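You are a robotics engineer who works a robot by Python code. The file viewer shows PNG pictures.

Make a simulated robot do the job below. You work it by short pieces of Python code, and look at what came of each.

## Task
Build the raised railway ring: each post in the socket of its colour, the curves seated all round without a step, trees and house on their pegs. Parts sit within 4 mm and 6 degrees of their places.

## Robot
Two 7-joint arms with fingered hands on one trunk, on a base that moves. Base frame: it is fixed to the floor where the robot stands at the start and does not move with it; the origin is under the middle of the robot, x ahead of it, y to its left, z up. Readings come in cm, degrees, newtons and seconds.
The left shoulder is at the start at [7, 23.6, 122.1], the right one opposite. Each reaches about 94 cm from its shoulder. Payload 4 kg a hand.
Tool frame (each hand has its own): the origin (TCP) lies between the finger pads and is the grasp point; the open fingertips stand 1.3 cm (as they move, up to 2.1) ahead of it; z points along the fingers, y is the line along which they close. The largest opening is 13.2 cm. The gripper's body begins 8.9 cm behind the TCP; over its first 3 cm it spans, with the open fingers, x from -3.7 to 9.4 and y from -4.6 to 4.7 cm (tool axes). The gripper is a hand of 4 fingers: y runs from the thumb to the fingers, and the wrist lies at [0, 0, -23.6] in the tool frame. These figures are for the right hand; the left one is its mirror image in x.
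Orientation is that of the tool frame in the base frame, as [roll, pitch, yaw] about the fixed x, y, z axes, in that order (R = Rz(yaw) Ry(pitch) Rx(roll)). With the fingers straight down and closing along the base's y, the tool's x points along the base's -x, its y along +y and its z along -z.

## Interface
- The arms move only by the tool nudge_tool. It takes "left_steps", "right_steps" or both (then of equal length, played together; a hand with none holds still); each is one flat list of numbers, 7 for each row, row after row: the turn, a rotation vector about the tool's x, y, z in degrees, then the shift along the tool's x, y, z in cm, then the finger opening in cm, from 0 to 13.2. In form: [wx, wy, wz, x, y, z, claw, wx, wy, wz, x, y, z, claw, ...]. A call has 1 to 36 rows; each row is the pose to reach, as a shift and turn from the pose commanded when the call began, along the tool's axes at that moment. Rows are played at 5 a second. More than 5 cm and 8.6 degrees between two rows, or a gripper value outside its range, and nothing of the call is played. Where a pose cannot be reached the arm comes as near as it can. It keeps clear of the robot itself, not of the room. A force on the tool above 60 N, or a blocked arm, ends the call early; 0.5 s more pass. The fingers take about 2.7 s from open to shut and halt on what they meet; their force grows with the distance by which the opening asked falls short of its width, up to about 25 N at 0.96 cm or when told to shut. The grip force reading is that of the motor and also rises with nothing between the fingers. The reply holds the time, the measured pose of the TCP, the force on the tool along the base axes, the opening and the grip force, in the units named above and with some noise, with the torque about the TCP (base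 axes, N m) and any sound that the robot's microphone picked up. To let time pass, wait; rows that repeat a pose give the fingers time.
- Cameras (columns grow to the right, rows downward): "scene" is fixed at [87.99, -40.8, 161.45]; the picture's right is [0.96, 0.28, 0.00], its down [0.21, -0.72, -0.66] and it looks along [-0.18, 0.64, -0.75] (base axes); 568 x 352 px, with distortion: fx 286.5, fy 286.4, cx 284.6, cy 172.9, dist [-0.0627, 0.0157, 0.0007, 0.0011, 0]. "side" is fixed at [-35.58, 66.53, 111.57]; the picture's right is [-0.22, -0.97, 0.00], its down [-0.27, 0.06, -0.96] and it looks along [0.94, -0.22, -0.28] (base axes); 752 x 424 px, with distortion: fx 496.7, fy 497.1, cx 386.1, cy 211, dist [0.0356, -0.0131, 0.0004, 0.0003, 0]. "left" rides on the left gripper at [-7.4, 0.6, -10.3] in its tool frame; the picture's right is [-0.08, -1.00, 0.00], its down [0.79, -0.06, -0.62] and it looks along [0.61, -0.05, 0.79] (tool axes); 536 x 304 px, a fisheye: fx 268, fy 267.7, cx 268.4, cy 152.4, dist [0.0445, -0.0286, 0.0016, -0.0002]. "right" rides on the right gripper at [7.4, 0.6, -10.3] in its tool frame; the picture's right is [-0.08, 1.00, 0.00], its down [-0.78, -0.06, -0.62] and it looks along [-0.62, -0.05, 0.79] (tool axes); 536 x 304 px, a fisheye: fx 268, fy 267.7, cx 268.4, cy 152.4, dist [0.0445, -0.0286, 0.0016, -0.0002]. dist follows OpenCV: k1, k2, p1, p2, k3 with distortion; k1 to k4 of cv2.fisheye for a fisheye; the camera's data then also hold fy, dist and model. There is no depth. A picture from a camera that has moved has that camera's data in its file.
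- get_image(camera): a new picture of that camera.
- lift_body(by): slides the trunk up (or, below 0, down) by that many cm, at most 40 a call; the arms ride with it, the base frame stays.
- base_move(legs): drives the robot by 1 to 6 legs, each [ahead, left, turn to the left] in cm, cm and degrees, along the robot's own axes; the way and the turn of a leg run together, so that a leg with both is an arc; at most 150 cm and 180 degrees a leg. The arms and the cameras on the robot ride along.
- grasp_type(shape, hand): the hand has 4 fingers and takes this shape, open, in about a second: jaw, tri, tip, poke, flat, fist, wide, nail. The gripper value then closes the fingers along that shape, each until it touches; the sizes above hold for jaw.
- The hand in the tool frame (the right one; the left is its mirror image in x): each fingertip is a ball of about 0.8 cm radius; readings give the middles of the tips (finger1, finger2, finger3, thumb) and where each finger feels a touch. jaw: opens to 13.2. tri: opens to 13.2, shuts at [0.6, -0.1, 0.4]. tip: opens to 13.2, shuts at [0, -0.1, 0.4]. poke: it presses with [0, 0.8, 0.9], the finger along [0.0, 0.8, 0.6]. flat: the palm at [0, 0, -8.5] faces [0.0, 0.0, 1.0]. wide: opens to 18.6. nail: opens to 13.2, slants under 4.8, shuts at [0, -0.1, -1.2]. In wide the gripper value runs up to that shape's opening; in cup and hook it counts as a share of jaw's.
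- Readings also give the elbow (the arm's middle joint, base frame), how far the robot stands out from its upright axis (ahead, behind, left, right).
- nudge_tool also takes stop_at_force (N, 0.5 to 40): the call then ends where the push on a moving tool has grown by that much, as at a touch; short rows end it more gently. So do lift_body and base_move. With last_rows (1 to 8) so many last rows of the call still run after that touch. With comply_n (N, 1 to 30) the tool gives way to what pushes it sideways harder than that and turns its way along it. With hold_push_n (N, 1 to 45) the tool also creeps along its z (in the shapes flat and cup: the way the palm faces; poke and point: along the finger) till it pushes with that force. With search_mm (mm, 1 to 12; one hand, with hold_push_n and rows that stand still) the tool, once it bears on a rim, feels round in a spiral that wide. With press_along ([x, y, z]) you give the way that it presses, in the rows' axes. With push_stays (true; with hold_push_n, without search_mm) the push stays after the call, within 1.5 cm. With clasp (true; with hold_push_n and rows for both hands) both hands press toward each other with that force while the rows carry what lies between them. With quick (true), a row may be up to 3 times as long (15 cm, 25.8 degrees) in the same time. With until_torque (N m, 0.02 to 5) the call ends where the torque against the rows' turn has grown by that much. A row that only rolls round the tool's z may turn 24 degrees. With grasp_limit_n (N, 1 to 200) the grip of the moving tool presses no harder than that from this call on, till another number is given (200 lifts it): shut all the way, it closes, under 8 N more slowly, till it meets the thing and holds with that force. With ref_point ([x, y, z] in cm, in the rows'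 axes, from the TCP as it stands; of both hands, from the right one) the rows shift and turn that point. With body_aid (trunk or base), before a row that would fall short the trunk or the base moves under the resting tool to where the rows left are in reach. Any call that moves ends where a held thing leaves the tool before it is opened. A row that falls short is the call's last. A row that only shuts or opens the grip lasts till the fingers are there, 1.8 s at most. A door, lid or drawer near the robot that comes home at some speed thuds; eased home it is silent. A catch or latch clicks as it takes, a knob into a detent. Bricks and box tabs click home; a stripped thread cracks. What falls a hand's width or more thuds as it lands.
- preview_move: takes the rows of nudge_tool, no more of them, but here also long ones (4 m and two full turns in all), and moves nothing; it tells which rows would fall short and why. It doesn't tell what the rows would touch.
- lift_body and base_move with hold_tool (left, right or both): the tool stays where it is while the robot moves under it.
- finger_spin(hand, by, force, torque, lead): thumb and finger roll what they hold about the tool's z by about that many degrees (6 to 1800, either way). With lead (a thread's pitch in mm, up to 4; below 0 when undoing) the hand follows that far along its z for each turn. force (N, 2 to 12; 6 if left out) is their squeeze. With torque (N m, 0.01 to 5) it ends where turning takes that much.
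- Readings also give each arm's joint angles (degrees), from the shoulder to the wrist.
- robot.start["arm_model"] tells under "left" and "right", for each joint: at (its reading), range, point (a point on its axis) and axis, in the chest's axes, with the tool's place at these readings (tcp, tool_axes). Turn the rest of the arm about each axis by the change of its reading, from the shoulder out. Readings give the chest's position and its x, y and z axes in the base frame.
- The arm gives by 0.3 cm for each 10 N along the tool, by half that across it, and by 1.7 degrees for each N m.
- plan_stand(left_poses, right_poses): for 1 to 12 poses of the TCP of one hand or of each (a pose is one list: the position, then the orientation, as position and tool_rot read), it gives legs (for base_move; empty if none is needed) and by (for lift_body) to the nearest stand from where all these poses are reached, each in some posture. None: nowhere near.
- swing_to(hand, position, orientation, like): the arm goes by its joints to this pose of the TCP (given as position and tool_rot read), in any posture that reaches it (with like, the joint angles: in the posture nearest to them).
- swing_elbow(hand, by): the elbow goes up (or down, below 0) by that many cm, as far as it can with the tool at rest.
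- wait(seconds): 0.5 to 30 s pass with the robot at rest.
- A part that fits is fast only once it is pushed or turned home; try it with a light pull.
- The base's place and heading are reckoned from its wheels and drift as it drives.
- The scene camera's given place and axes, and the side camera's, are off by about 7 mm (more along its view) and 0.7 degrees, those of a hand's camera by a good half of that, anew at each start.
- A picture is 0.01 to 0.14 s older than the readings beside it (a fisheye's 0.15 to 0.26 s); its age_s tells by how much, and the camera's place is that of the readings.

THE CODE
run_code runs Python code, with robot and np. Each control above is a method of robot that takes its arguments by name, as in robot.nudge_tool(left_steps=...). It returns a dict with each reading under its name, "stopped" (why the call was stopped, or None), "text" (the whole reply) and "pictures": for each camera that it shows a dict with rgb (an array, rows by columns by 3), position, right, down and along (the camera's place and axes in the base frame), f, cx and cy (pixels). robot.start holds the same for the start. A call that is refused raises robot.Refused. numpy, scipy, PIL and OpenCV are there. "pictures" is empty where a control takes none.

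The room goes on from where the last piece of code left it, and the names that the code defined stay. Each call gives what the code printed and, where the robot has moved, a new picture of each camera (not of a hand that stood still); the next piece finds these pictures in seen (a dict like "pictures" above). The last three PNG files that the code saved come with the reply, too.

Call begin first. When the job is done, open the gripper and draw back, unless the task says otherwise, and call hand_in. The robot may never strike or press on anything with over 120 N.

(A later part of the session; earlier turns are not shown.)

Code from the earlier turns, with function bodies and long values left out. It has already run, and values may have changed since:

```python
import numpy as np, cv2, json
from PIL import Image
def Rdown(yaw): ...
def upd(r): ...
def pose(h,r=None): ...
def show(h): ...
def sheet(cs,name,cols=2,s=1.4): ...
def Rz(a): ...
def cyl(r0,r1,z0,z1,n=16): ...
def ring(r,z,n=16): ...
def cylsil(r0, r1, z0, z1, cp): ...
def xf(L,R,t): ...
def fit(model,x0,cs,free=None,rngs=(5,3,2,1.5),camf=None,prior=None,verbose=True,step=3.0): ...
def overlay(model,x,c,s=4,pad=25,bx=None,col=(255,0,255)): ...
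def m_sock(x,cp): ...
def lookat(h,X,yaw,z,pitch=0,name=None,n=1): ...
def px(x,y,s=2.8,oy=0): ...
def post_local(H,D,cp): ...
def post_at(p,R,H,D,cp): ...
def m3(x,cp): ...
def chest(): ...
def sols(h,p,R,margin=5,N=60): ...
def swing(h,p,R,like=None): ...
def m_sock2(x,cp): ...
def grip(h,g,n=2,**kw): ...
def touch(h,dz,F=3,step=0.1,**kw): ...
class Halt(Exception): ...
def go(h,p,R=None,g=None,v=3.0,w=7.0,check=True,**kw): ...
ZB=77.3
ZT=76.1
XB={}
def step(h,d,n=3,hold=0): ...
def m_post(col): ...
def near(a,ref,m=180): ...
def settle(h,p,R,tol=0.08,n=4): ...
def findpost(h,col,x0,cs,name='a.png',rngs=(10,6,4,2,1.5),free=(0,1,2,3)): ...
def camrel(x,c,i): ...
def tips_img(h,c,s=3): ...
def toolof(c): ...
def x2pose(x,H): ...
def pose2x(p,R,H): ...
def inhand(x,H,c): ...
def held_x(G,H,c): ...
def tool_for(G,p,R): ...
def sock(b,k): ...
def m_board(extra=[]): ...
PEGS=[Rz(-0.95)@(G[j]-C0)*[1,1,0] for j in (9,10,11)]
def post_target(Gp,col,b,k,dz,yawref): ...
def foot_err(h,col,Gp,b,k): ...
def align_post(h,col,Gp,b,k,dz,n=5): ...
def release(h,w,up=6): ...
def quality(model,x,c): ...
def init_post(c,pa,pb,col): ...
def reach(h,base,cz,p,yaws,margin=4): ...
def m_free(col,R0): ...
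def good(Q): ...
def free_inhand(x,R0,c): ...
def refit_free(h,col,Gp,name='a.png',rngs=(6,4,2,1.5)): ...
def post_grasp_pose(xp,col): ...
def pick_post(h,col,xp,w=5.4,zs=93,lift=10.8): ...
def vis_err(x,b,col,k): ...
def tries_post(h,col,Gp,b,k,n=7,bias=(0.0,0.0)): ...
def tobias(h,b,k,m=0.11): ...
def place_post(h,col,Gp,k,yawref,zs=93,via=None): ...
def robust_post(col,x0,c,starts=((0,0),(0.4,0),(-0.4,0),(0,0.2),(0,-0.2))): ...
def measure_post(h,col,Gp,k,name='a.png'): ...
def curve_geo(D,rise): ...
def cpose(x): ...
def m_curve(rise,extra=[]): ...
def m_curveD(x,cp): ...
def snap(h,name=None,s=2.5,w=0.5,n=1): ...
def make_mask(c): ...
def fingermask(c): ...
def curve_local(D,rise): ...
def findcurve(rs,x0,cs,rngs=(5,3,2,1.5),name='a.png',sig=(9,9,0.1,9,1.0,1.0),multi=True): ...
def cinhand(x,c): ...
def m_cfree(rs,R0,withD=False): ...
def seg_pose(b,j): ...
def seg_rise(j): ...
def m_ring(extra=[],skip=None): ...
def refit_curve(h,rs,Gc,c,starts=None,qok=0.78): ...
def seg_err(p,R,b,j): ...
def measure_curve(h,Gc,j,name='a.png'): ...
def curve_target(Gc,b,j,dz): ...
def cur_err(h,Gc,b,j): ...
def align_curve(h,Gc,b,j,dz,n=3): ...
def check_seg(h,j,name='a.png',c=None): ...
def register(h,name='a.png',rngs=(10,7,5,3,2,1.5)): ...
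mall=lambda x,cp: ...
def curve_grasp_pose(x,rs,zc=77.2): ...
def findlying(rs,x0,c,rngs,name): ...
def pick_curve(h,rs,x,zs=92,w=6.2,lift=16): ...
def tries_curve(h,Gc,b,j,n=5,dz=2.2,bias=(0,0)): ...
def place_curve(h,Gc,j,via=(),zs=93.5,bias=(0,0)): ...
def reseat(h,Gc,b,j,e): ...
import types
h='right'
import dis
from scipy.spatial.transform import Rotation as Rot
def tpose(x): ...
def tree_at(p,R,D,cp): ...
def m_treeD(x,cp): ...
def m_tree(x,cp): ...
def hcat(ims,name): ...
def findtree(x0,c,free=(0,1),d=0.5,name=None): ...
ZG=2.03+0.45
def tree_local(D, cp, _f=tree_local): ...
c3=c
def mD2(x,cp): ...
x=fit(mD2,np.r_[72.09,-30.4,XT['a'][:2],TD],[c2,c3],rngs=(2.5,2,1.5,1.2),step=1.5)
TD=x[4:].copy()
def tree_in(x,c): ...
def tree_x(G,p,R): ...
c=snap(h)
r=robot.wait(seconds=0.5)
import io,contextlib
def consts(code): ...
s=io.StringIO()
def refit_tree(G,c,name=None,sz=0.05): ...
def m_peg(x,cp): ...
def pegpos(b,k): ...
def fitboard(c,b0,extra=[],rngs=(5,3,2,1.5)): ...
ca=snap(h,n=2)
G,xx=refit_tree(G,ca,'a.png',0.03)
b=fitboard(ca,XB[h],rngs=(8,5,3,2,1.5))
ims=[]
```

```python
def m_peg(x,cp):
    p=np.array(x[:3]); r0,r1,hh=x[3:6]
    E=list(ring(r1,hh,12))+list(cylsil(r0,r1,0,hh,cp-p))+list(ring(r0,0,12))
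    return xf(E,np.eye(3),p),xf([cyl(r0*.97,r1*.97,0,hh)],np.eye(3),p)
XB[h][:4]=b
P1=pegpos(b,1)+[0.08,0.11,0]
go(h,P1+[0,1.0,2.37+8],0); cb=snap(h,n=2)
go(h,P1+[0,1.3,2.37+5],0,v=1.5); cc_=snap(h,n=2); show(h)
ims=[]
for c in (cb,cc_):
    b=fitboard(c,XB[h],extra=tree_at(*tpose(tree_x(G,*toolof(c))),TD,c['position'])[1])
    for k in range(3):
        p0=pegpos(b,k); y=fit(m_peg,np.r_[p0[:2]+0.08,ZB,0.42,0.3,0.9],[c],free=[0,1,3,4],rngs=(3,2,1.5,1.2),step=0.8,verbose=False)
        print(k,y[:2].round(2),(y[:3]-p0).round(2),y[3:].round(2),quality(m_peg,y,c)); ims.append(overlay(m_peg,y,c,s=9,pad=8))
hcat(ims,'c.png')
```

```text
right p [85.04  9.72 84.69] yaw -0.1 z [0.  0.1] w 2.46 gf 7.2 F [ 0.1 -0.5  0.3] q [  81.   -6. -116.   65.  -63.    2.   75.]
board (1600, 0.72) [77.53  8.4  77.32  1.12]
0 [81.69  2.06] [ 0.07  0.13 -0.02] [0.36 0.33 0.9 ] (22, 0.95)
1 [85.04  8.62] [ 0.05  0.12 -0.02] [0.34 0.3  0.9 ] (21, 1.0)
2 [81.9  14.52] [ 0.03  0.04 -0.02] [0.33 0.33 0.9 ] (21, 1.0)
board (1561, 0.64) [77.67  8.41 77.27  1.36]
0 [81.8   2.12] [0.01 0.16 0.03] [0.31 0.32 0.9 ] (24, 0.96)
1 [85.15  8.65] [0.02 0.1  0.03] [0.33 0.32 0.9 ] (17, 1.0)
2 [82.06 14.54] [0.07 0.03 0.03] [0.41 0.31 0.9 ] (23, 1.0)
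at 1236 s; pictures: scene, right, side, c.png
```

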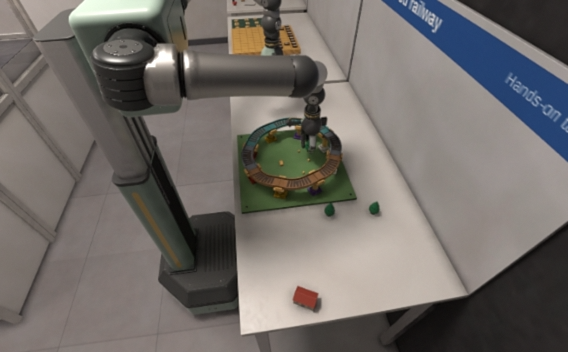

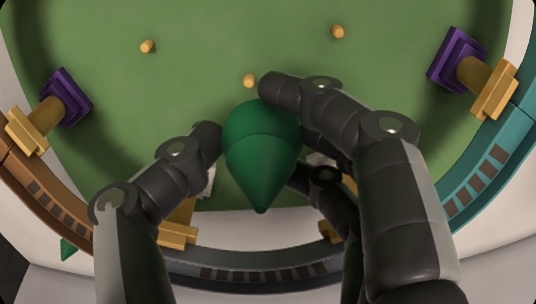

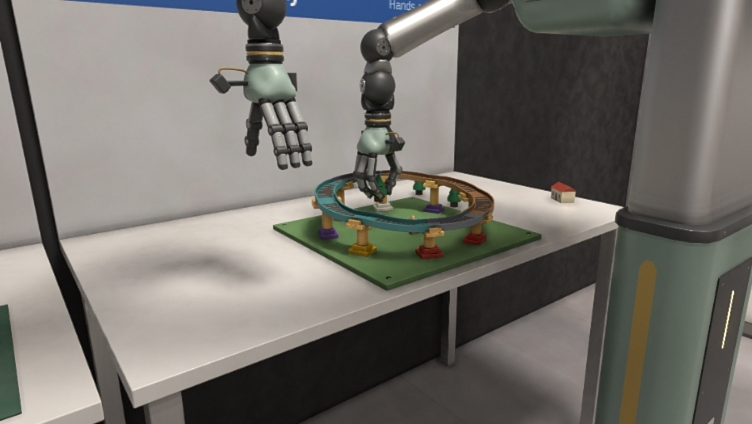

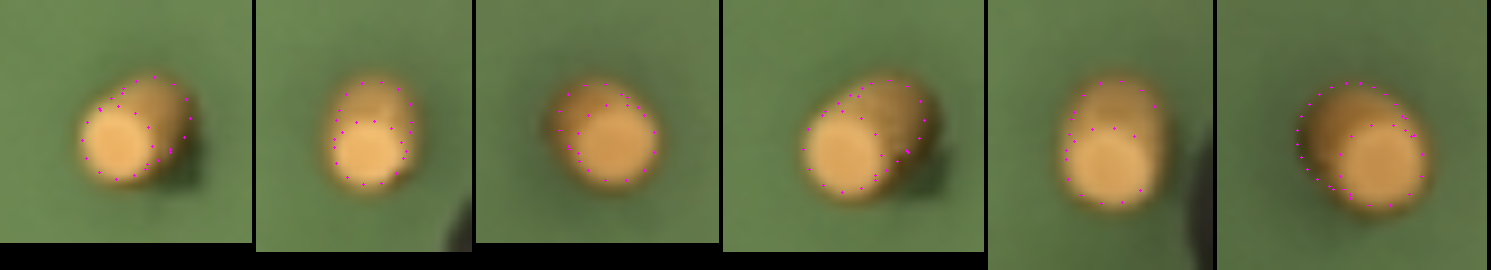

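```python
PS=np.array([0.36,0.31,0.9])
def fitpeg(c,P):
    y=fit(m_peg,np.r_[P[:2],ZB,PS],[c],free=[0,1],rngs=(4,3,2,1.5,1.2),step=0.8,verbose=False); q=quality(m_peg,y,c)
    return y[:3],q
PP=np.array([fitpeg(cc_,P)[0] for P in ([81.8,2.12],[85.15,8.65],[82.06,14.54])]); print(PP.round(2))
def tree_err(h,G,P):
    p,R=pose(h); return p+R@G[0]-P
def tree_go(h,G,P,dz,yaw,n=3,tol=0.05):
    # level the tree and put its foot dz over P
    R0=Rdown(yaw); a=R0@G[1]; ax=np.cross(a,[0,0,1.]); R=Rot.from_rotvec(ax).as_matrix()@R0
    p=P+[0,0,dz]-R@G[0]
    go(h,p,R,v=1.0); settle(h,p,R,tol=tol,n=n); print('foot',tree_err(h,G,P).round(2))
def look_tree(h,G,refs,name=None):
    c=snap(h,n=2); G,x=refit_tree(G,c,None,0.03)
    d=[]
    for k in refs:
        y,q=fitpeg(c,PP[k]); print(' peg',k,(y-PP[k]).round(2),q)
        if q[0]>=12 and q[1]>0.7: d.append(y-PP[k])
    d=np.mean(d,0) if d else np.zeros(3)
    if name: sheet([c],name,1,2.5)
    return G,x,d,c
tree_go(h,G,PP[1],2.0,0)
G,x,d,c=look_tree(h,G,[0,2],'a.png'); print('vis err',(x[:3]-PP[1]-d).round(2),x[3:].round(1)); show(h)
```

```text
[[81.8   2.13 77.3 ]
 [85.16  8.64 77.3 ]
 [82.04 14.54 77.3 ]]
foot [0.05 0.06 1.98]
in hand (76, 0.95) [-0.02 -0.11  2.37] [-1.1  1.3]
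 peg 0 [-0.07  0.09  0.  ] (24, 0.92)
 peg 2 [-0.11  0.11  0.  ] (24, 0.88)
vis err [0.07 0.05 2.03] [-0.1  0.3]
right p [85.16  8.76 81.66] yaw 0.1 z [0.9 1.1] w 2.39 gf 7.5 F [-0.8  0.  -0.2] q [  78.   -4. -117.   65.  -60.   -1.   73.]
at 1240 s; pictures: scene, right, side, a.png
```

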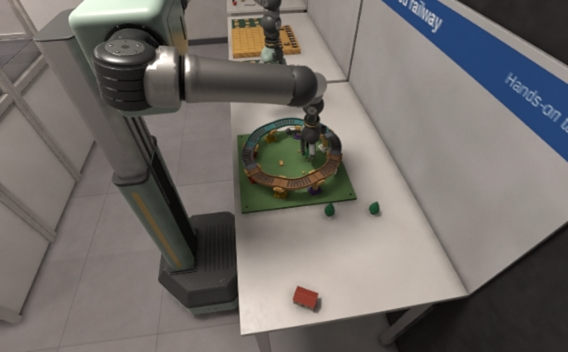

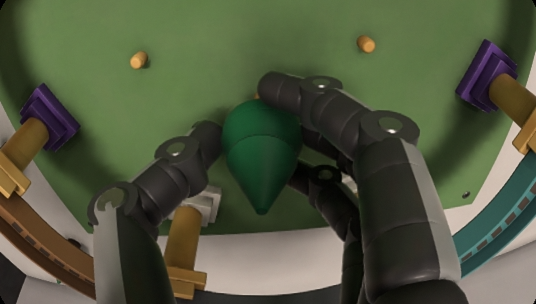

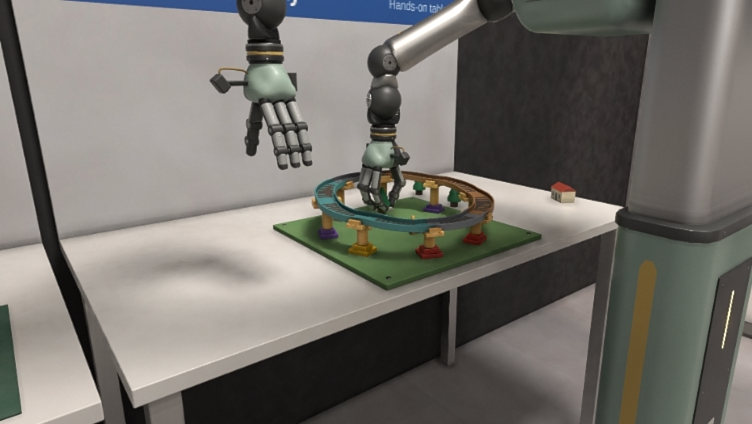

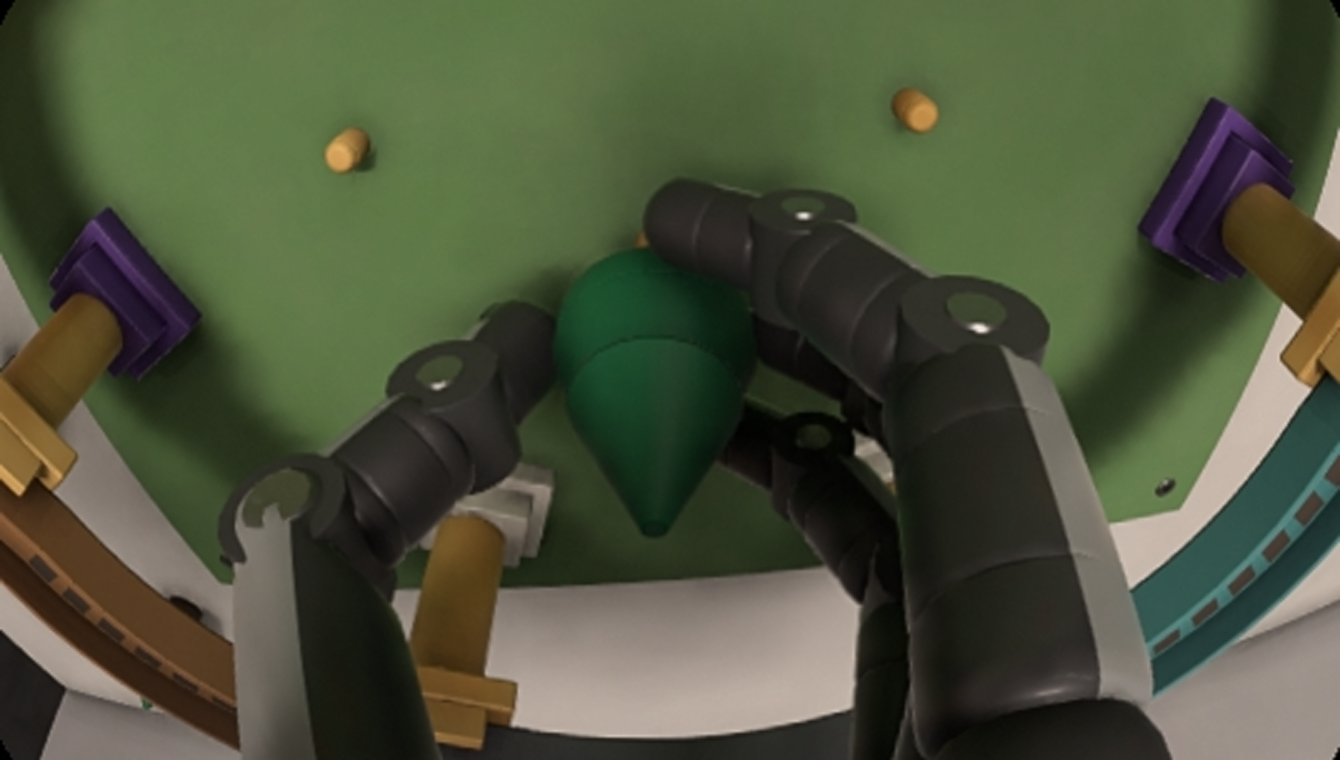

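```python
step(h,[-0.05,-0.04,-0.6],3); print(tree_err(h,G,PP[1]+d).round(2))
r=touch(h,1.7,2.0,0.08); print(tree_err(h,G,PP[1]+d).round(2)); show(h)
G,x,d,c=look_tree(h,G,[0,2],'a.png'); print('vis err',(x[:3]-PP[1]-d).round(2),x[3:].round(1))
```

```text
[ 0.   -0.18  1.49]
STOPPED: stopped in row 20 (right hand): the force on the tool changed by as much as was asked; the commanded pose now lies on the row's line, as far along as the tool got
[-0.09 -0.02 -0.03]
right p [84.92  8.79 79.64] yaw 0.1 z [0.8 1.1] w 2.4 gf 8.3 F [-1.7  0.4 -0.5] q [  76.   -5. -118.   62.  -58.   -1.   71.]
in hand (78, 0.85) [-0.03 -0.13  2.36] [-0.9  1.2]
 peg 0 [-0.2   0.12  0.  ] (26, 0.92)
 peg 2 [-0.2  -0.04  0.  ] (26, 0.88)
vis err [ 0.07 -0.08 -0.04] [-0.1  0. ]
at 1245 s; pictures: scene, right, side, a.png
```

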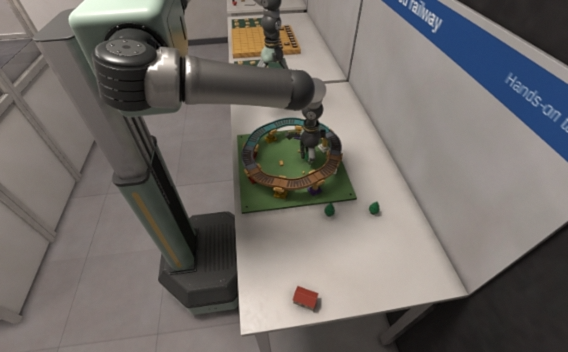

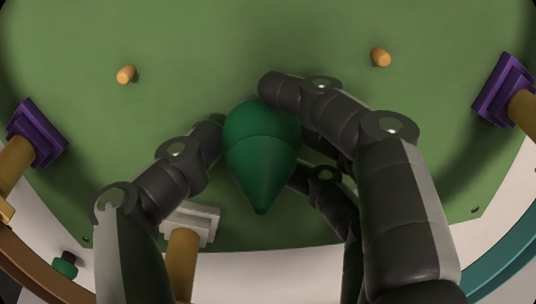

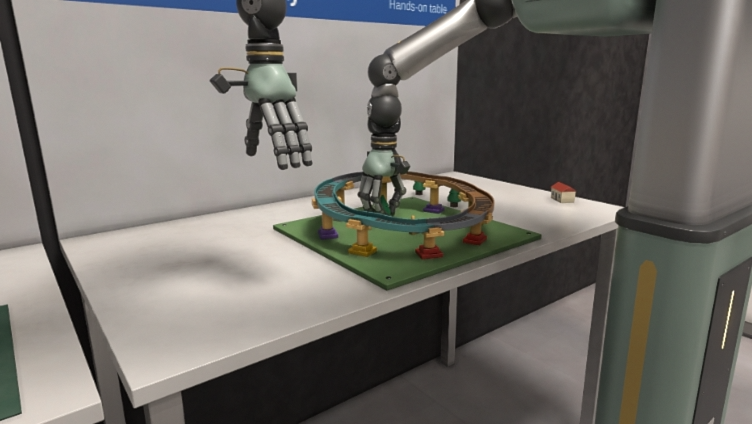

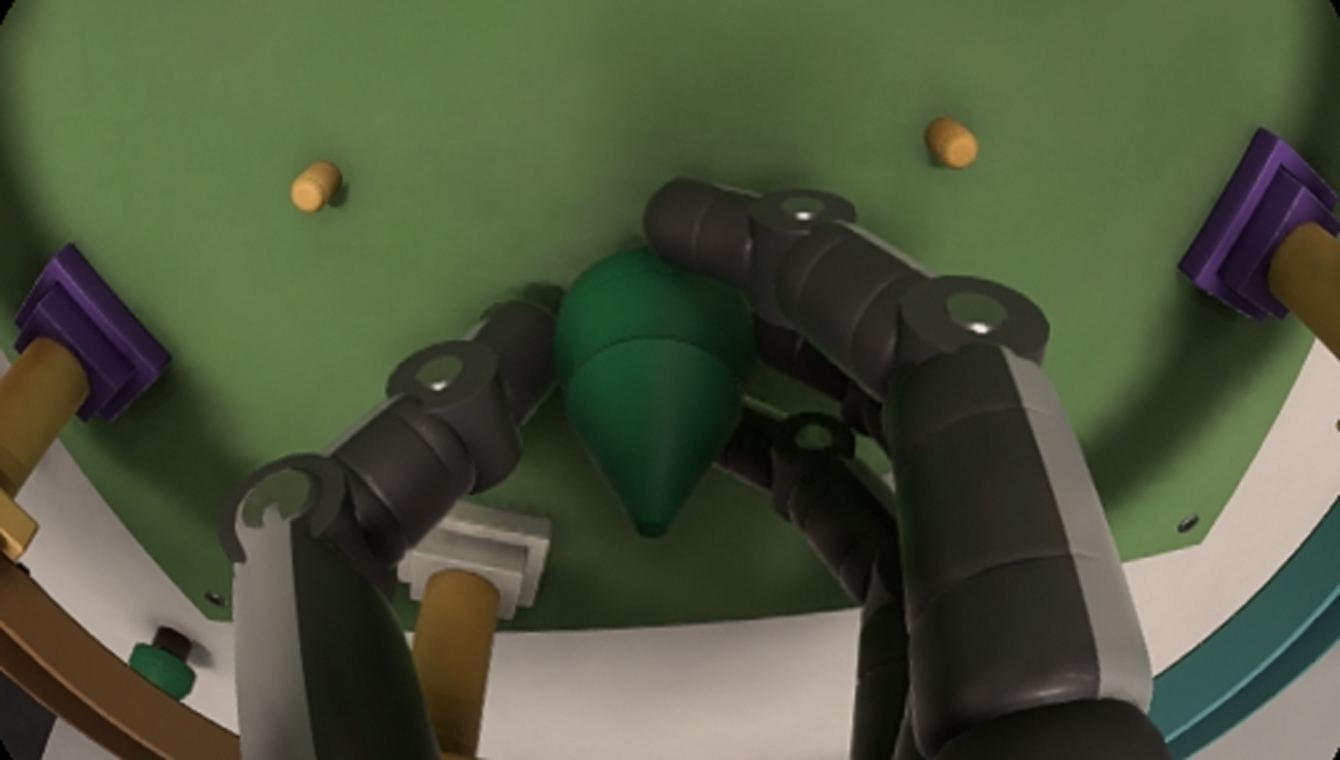

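```python
release(h,5.2,7); show(h)
go(h,pose(h)[0]+[-0.0,0,4.5],0); go(h,[77,8,92],0,g=9); c=snap(h,n=2)
b=fitboard(c,XB[h]); 
x=findtree(np.r_[PP[1],0,0],c,free=(0,1,2,3,4),name='a.png')
print([ (fitpeg(c,PP[k])[0]-PP[k]).round(2) for k in (0,2)], (x[:3]-PP[1]).round(2))
```

```text
right p [84.97  8.76 86.5 ] yaw 0.6 z [1.  1.1] w 5.13 gf 0.1 F [-0.2 -0.4 -0.6] q [  82.   -2. -113.   71.  -65.   -1.   75.]
board (2041, 0.83) [77.41  8.5  77.23  1.07]
tree (59, 0.86) [85.02  8.68 76.83 -0.54  2.65]
[array([-0.25,  0.01,  0.  ]), array([-0.24,  0.02,  0.  ])] [-0.15  0.04 -0.47]
at 1253 s; pictures: scene, right, side, a.png
```

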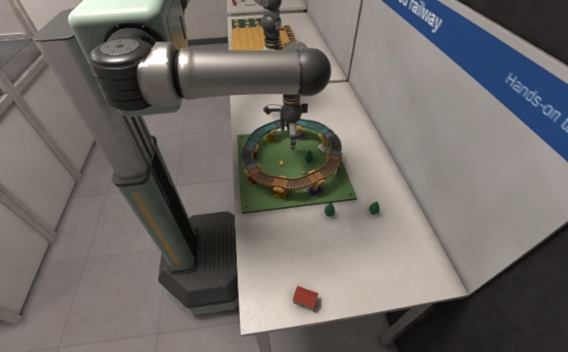

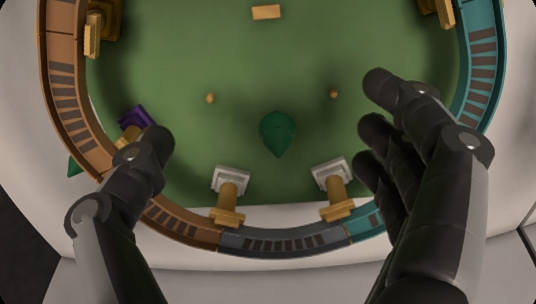

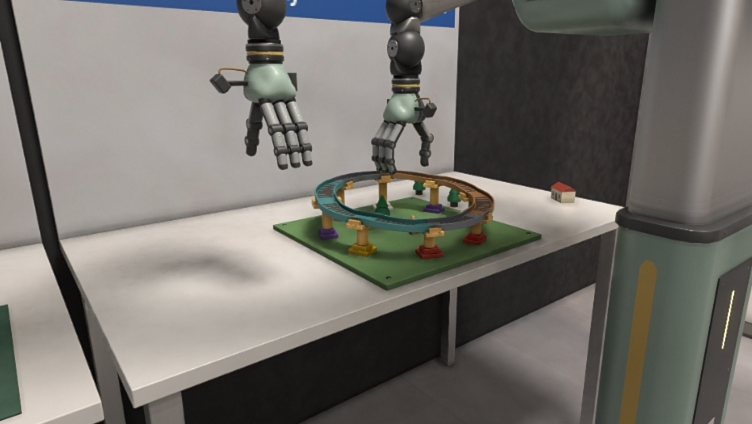

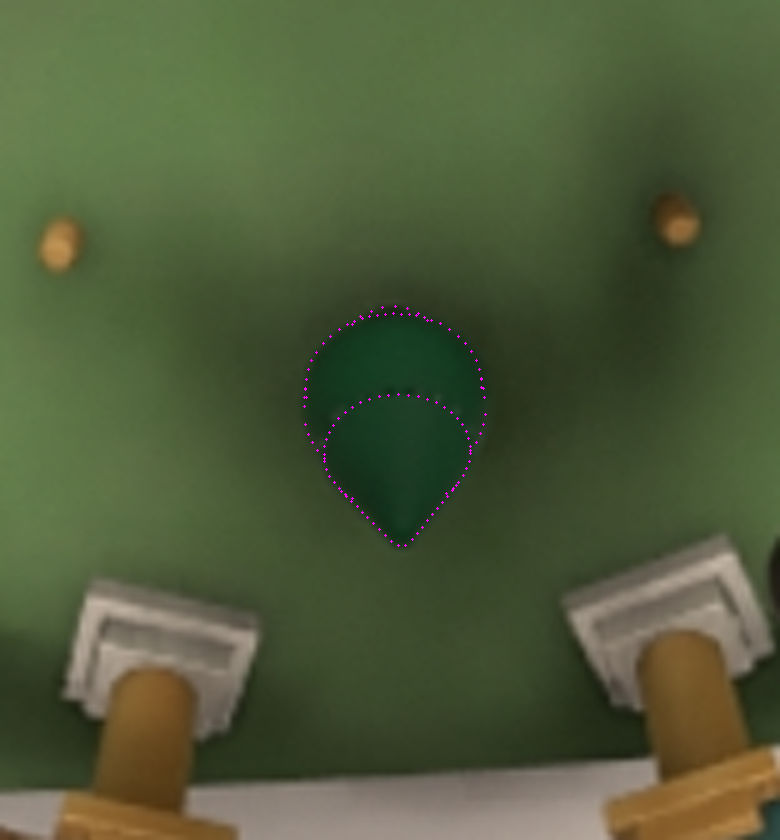

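```python
TREES=[np.r_[PP[1]-[0.15,0,0],0,0]]
def pick_tree(h,x0,yaw,zs=90):
    go(h,np.r_[x0[:2],zs],yaw,g=7)
    c=snap(h); x=findtree(x0,c,name='a.png')
    p=np.r_[x[:2],ZT+ZG]
    go(h,p+[0,0,5.5],yaw,g=6.0); c=snap(h); x=findtree(x,c)
    p=np.r_[x[:2],ZT+ZG]
    go(h,p,yaw,g=6.0,v=1.2); settle(h,p,Rdown(yaw)); c=snap(h); x=findtree(x,c); G=tree_in(x,c); print('before',G[0].round(2))
    if np.hypot(*G[0][:2])>0.13:
        p=np.r_[x[:2],ZT+ZG]; settle(h,p,Rdown(yaw)); c=snap(h); x=findtree(x,c); G=tree_in(x,c); print('before',G[0].round(2))
    if np.hypot(*G[0][:2])>0.3: raise Halt('off')
    grip(h,4.4); grip(h,0,3,grasp_limit_n=10); r=grip(h,0,6); show(h); print(r[h+'_fingertips'],r.get(h+'_touch'))
    G=(np.r_[-0.03,-0.08,G[0][2]],G[1])
    step(h,[0,0,2.5],4); c=snap(h); G,xx=refit_tree(G,c,'b.png',0.03); show(h)
    return G
go(h,[82,-8,95],50); 
G=pick_tree(h,np.array([87.6,-17.5,ZT,0,0]),90,zs=92)
```

```text
tree (56, 0.82) [ 87.65 -17.45  76.1    0.     0.  ]
tree (87, 0.87) [ 87.6  -17.47  76.1    0.     0.  ]
tree (128, 0.86) [ 87.58 -17.6   76.1    0.     0.  ]
before [0.14 0.07 2.43]
tree (127, 0.91) [ 87.59 -17.49  76.1    0.     0.  ]
before [-0.02  0.04  2.45]
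right p [ 87.58 -17.53  78.56] yaw 89.7 z [-0.  -0.1] w 2.39 gf 7.1 F [ 0.7  0.  -0.8] q [  79.   27. -123.   77.  -51.   -2.  -36.]
[[2.29, 0.99, 0.47], [0.05, 2.51, 0.47], [-2.39, 1.08, 0.48], [-0.03, -2.61, 0.48]] [[1.64, 0.74, 0.46], [-0.03, 1.78, 0.51], [-1.7, 0.73, 0.49], [-0.01, -1.89, 0.39]]
in hand (75, 0.84) [ 0.01 -0.03  2.41] [-0.   1.7]
right p [ 87.39 -17.7   80.89] yaw 89.7 z [-0.  -0.1] w 2.37 gf 7.1 F [-1.   0.8  0.7] q [  82.   29. -122.   81.  -53.   -2.  -35.]
at 1270 s; pictures: scene, right, side, a.png, b.png
```

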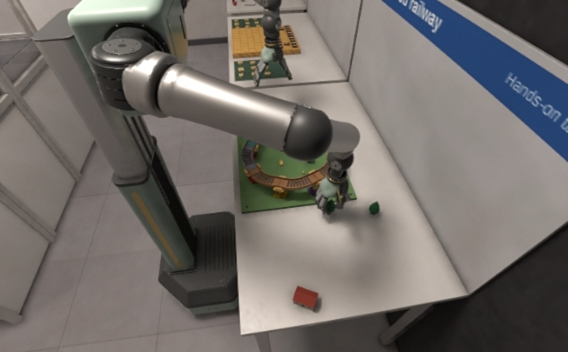

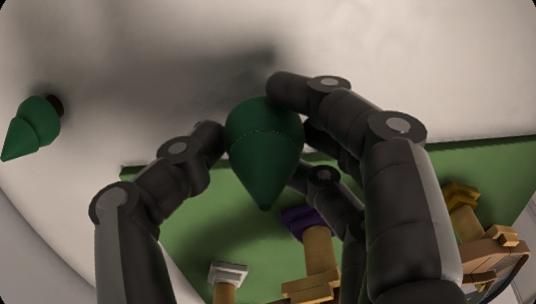

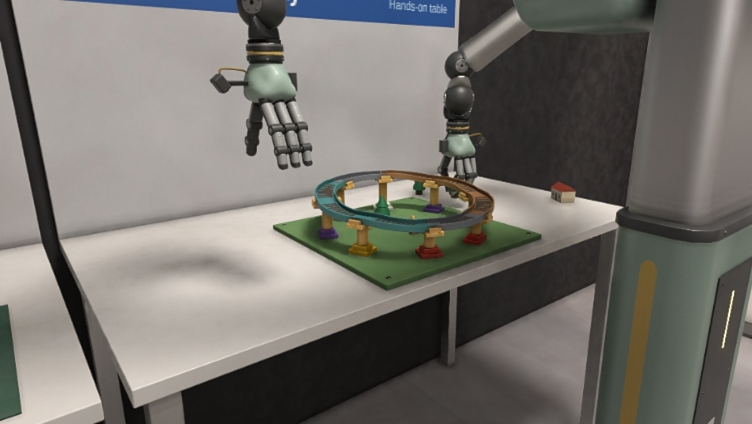

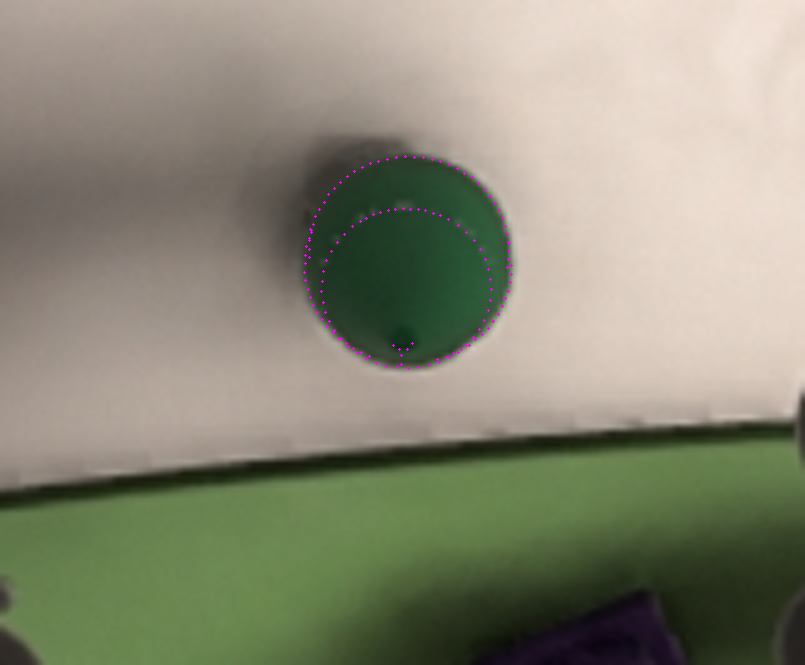

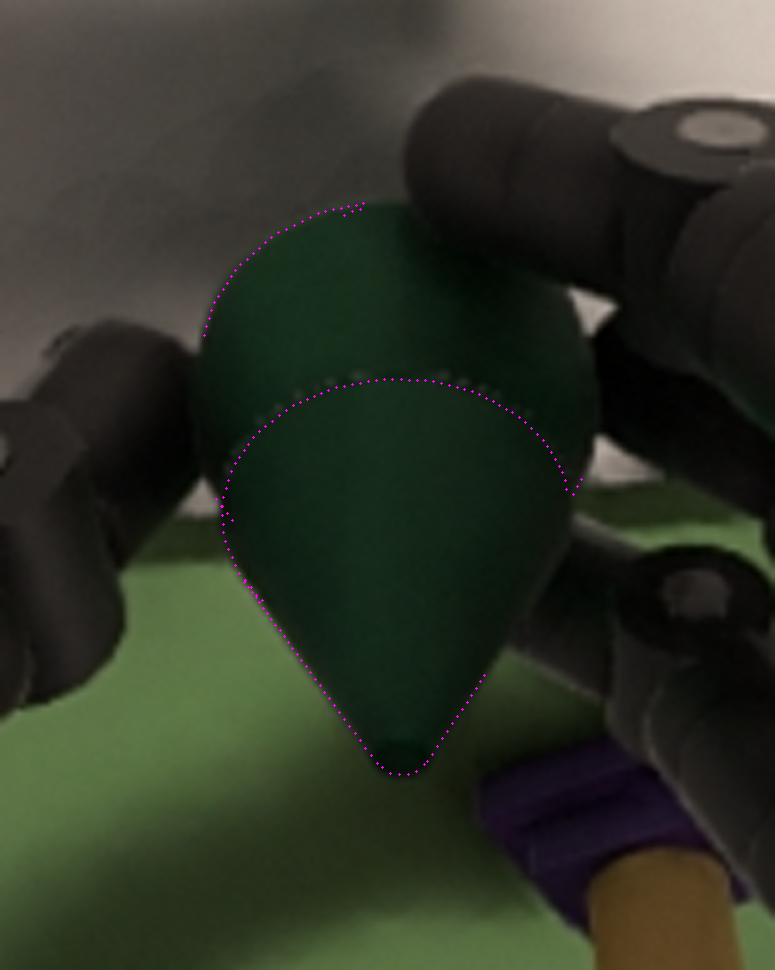

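```python
def solids(c,G):
    S=list(tree_at(*tpose(tree_x(G,*toolof(c))),TD,c['position'])[1])
    for t in TREES: S+=list(tree_at(*tpose(t),TD,c['position'])[1])
    return S
def hover_peg(h,G,k,yaw,dz=4.2,side=1.3):
    P=pegpos(XB[h],k)+[0.06,0.08,0]; P[2]=ZB
    y=Rdown(yaw)[:,1]
    go(h,np.r_[(P+side*y)[:2],94],yaw)
    go(h,P+side*y+[0,0,G[0][2]+dz+2],yaw,v=2.0); go(h,P+side*y+[0,0,G[0][2]+dz],yaw,v=1.0)
    c=snap(h,n=2); G,x=refit_tree(G,c,None,0.03)
    b=fitboard(c,XB[h],extra=solids(c,G))
    P,q=fitpeg(c,pegpos(b,k)+[0.06,0.08,0]); print('peg',P.round(2),q,'rel',(Rz(-b[3])@(P-b[:3])).round(2),PEGS[k])
    Image.fromarray(overlay(m_ring(solids(c,G)),b,c,s=3)).save('a.png')
    Image.fromarray(overlay(m_peg,np.r_[P,PS],c,s=10,pad=20)).save('b.png'); show(h)
    return G,b,P
go(h,pose(h)[0]*[1,1,0]+[0,0,94],90); go(h,[84,0,94.5],80)
G,b,P=hover_peg(h,G,2,75,side=0.9)
```

```text
in hand (77, 0.82) [ 0.07 -0.03  2.29] [1.9 1.8]
board (1450, 0.74) [77.59  8.46 77.21  1.23]
peg [81.87 14.58 77.3 ] (22, 0.45) rel [4.42 6.02 0.09] [4.46 6.   0.  ]
right p [80.95 14.93 83.82] yaw 75.1 z [0.1 0.2] w 2.35 gf 6.9 F [-0.3 -0.5  0.1] q [  79.  -13. -117.   63.  -63.    1.    5.]
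at 1279 s; pictures: scene, right, side, a.png, b.png
```

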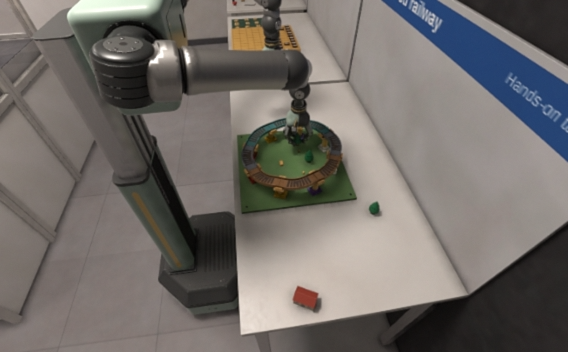

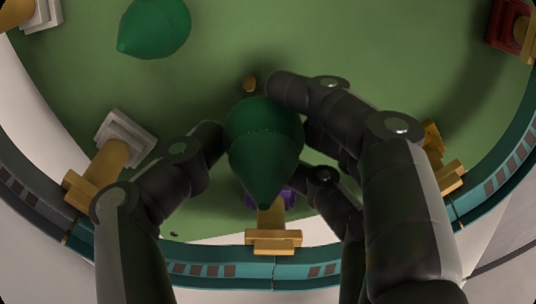

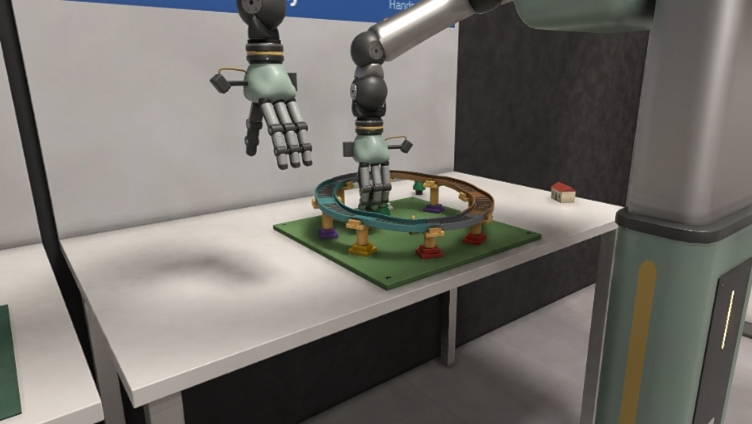

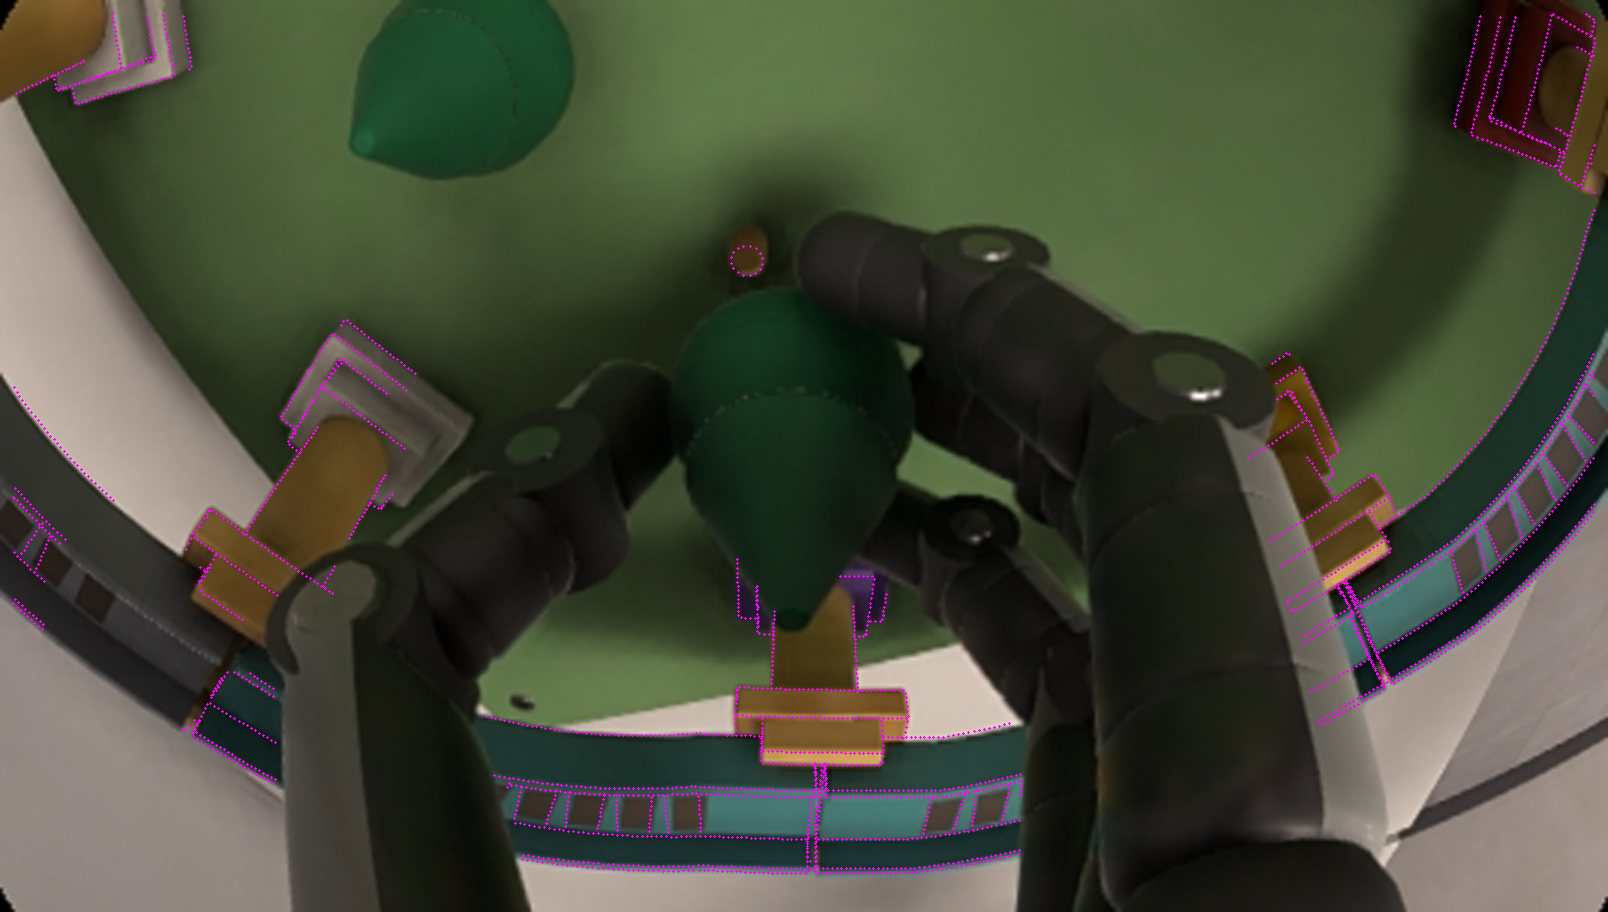

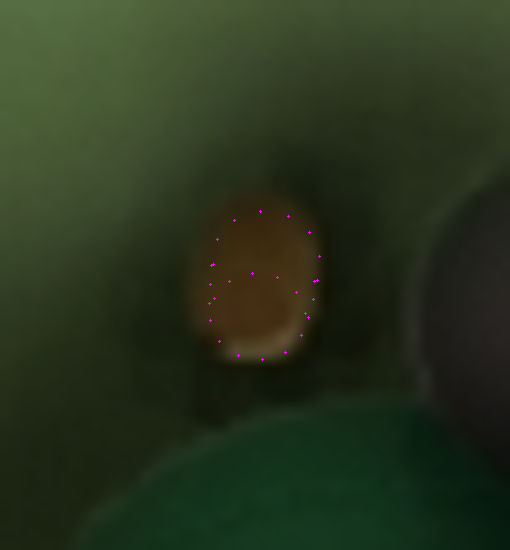

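```python
def seat_tree(h,G,b,P,yaw):
    rel=Rz(-b[3])@(P-b[:3])
    tree_go(h,G,P,1.7,yaw)
    def look():
        c=snap(h,n=2); G2,x=refit_tree(G,c,None,0.003)
        b2=fitboard(c,b,extra=solids(c,G2)); P2=b2[:3]+Rz(b2[3])@rel; P2[2]=ZB
        e=x[:3]-P2; print('vis err',e.round(2),x[3:].round(1),'peg drift',(P2-P).round(2)); return G2,e,P2,c
    G,e,P2,c=look()
    if np.hypot(*e[:2])>0.09:
        step(h,[-e[0]*0.8,-e[1]*0.8,-0.2],3); G,e,P2,c=look()
    r=touch(h,e[2]+0.35,2.0,0.08); show(h)
    G,e,P2,c=look(); sheet([c],'a.png',1,2.5)
    return G,e,P2
G=(np.array([-0.03,-0.05,2.44]),np.array([0,0.02,-1.]))
G,x=refit_tree(G,snap(h,n=2),'b.png',0.003)
G,e,P2=seat_tree(h,G,b,np.array([81.93,14.55,ZB]),75)
```

```text
in hand (80, 0.74) [ 0.09 -0.05  2.44] [-0.5  1.7]
foot [-0.02  0.21  1.73]
in hand (80, 0.78) [ 0.08 -0.06  2.44] [-0.4  1.7]
board (1097, 0.71) [77.65  8.51 77.31  1.37]
vis err [-0.01  0.18  1.74] [0.  0.1] peg drift [0.05 0.06 0.  ]
in hand (80, 0.75) [ 0.08 -0.06  2.44] [-0.5  1.6]
board (1098, 0.74) [77.54  8.53 77.26  1.27]
vis err [0.06 0.07 1.46] [-0.1  0.2] peg drift [-0.05  0.07  0.  ]
STOPPED: stopped in row 20 (right hand): the force on the tool changed by as much as was asked; the commanded pose now lies on the row's line, as far along as the tool got
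right p [81.91 14.52 79.81] yaw 74.7 z [-1.6  0.6] w 2.38 gf 8.2 F [ 0.3 -1.5 -0.2] q [  74.  -15. -120.   53.  -60.    4.   -0.]
in hand (78, 0.85) [ 0.17 -0.02  2.44] [-2.3  1.3]
board (870, 0.78) [77.63  8.55 77.23  1.3 ]
vis err [-0.06 -0.12  0.08] [-1.9  0.9] peg drift [0.03 0.09 0.  ]
at 1290 s; pictures: scene, right, side, b.png, a.png
```

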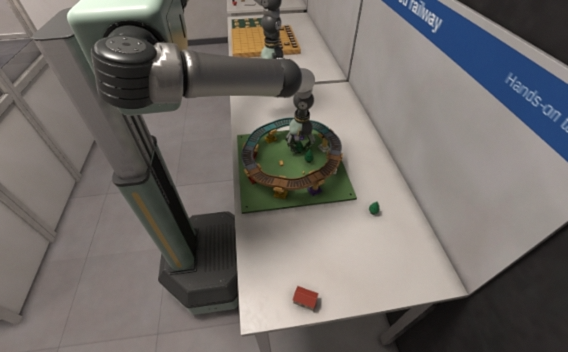

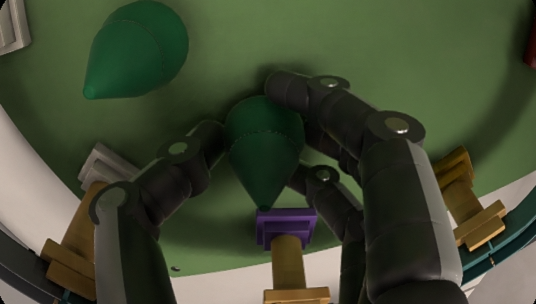

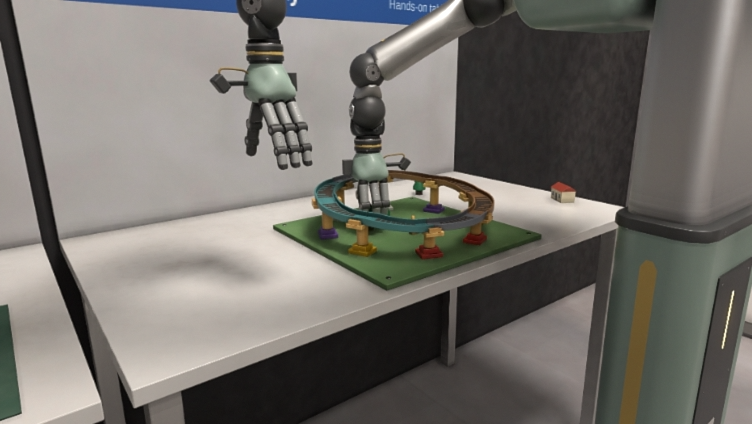

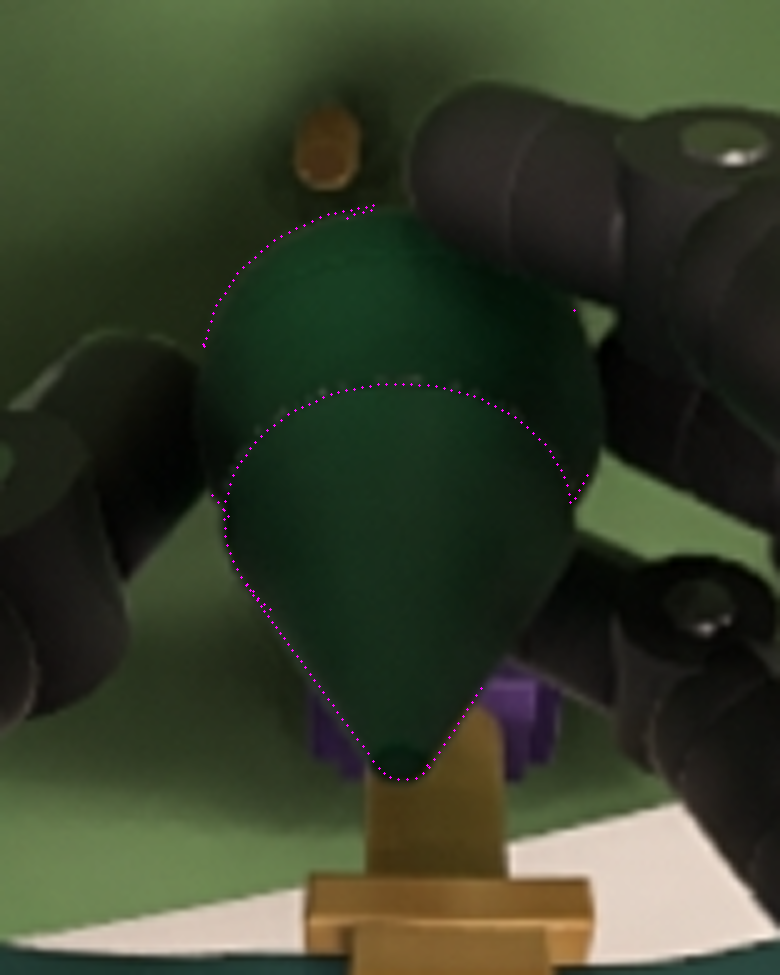

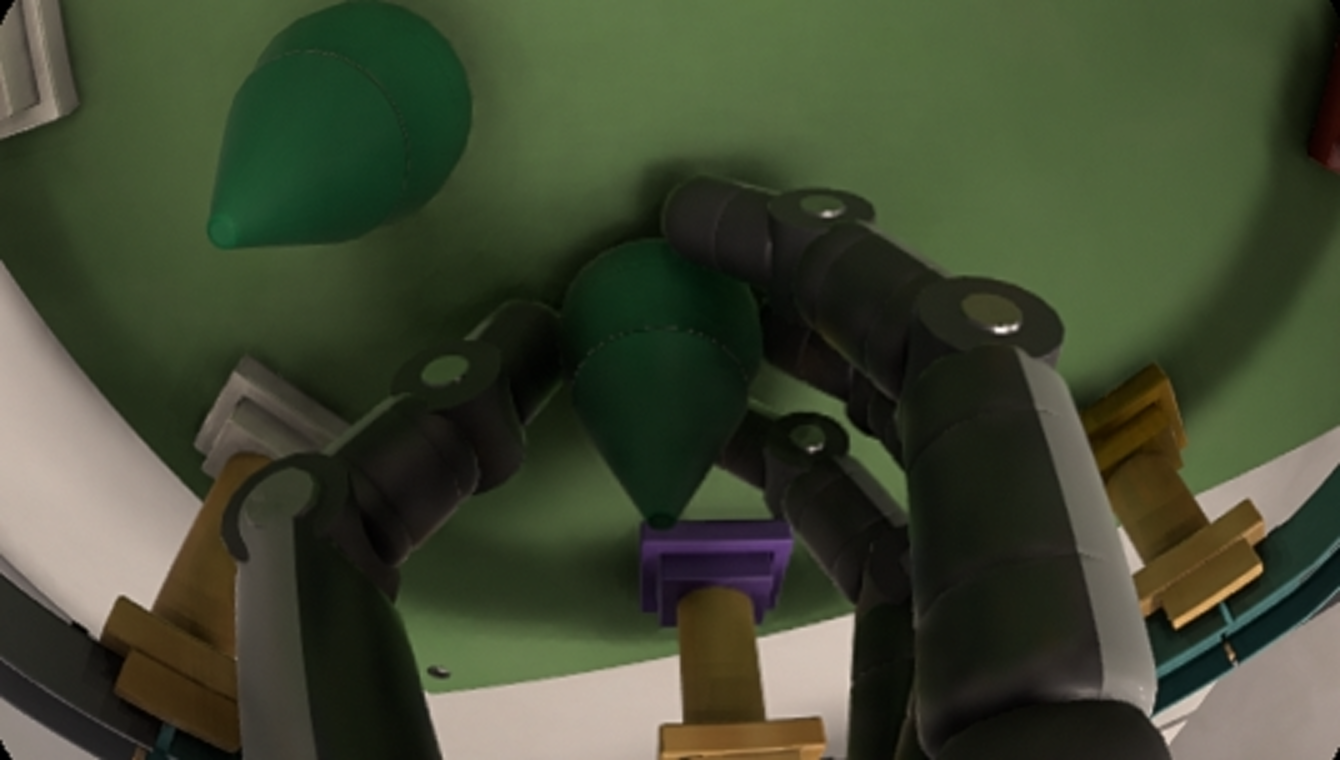

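```python
release(h,5.2,7); go(h,pose(h)[0]+[0,0,6],75); TREES.append(np.r_[P2,0,0])
go(h,[84,-4,95],80,g=7); show(h)
print(chest())
r=robot.wait(seconds=0.5); upd(r); print(r['text'][-700:])
for p,yaw in [([103.6,-19.5,78.6],90),([103.6,-19.5,90],90),([103.6,-19.5,78.6],30)]:
    S=sols(h,np.array(p),Rdown(yaw)); print(p,yaw,np.round(S)[:4] if len(S) else None)
```

```text
right p [84.38 -3.77 95.31] yaw 79.8 z [ 0.4 -0.2] w 6.96 gf 0.1 F [0.2 0.5 0.4] q [  93.   19. -112.   96.  -69.    0.   -2.]
(array([ 33.85,   2.62, 136.33]), array([[ 1.  , -0.02,  0.  ],
       [ 0.02,  1.  ,  0.  ],
       [-0.  , -0.  ,  1.  ]]))
7, 140.12]
right_position: [78.17, 31.98, 95.32]
right_tool_rot: [-179.7, -0.2, -75.2]
right_force: [-0.2, -0.8, 0.3]
right_mean force: [-0.22, -0.08, 0.1]
right_moment: [0.02, 0.01, -0.01]
right_width: 6.96
right_grip_force: 0.0
right_shape: jaw
right_fingertips: [[2.27, 4.23, 0.48], [0.02, 4.34, 0.58], [-2.29, 4.32, 0.57], [0.04, -4.41, 0.33]]
right_joint angles: [93.2, 19.2, -112.1, 95.9, -68.8, 0.4, -2.2]
right_elbow: [79.75, 5.47, 137.21]
trunk travel left (down, up): [-83.9, 10.1]
robot x, y, heading: [29.02, 16.31, 26.3]
stands out: [58.4, 28.8, 62.8, 39.5]
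chest position: [29.62, 16.61, 136.33]
chest axes: [[0.8975, 0.4409, -0.0035], [-0.4409, 0.8975, -0.0011], [0.0026, 0.0025, 1.0]]
[103.6, -19.5, 78.6] 90 None
[103.6, -19.5, 90] 90 [[  45.    1.    2.   50.  -14.  -95. -167.]
 [  47.   -2.   -4.   47.   28.  -94.  157.]
 [  46.    1.    3.   48.  -21.  -94. -161.]
 [  87.    7. -142.   37.  -50.   37.  -44.]]
[103.6, -19.5, 78.6] 30 None
at 1299 s; pictures: scene, right, side
```

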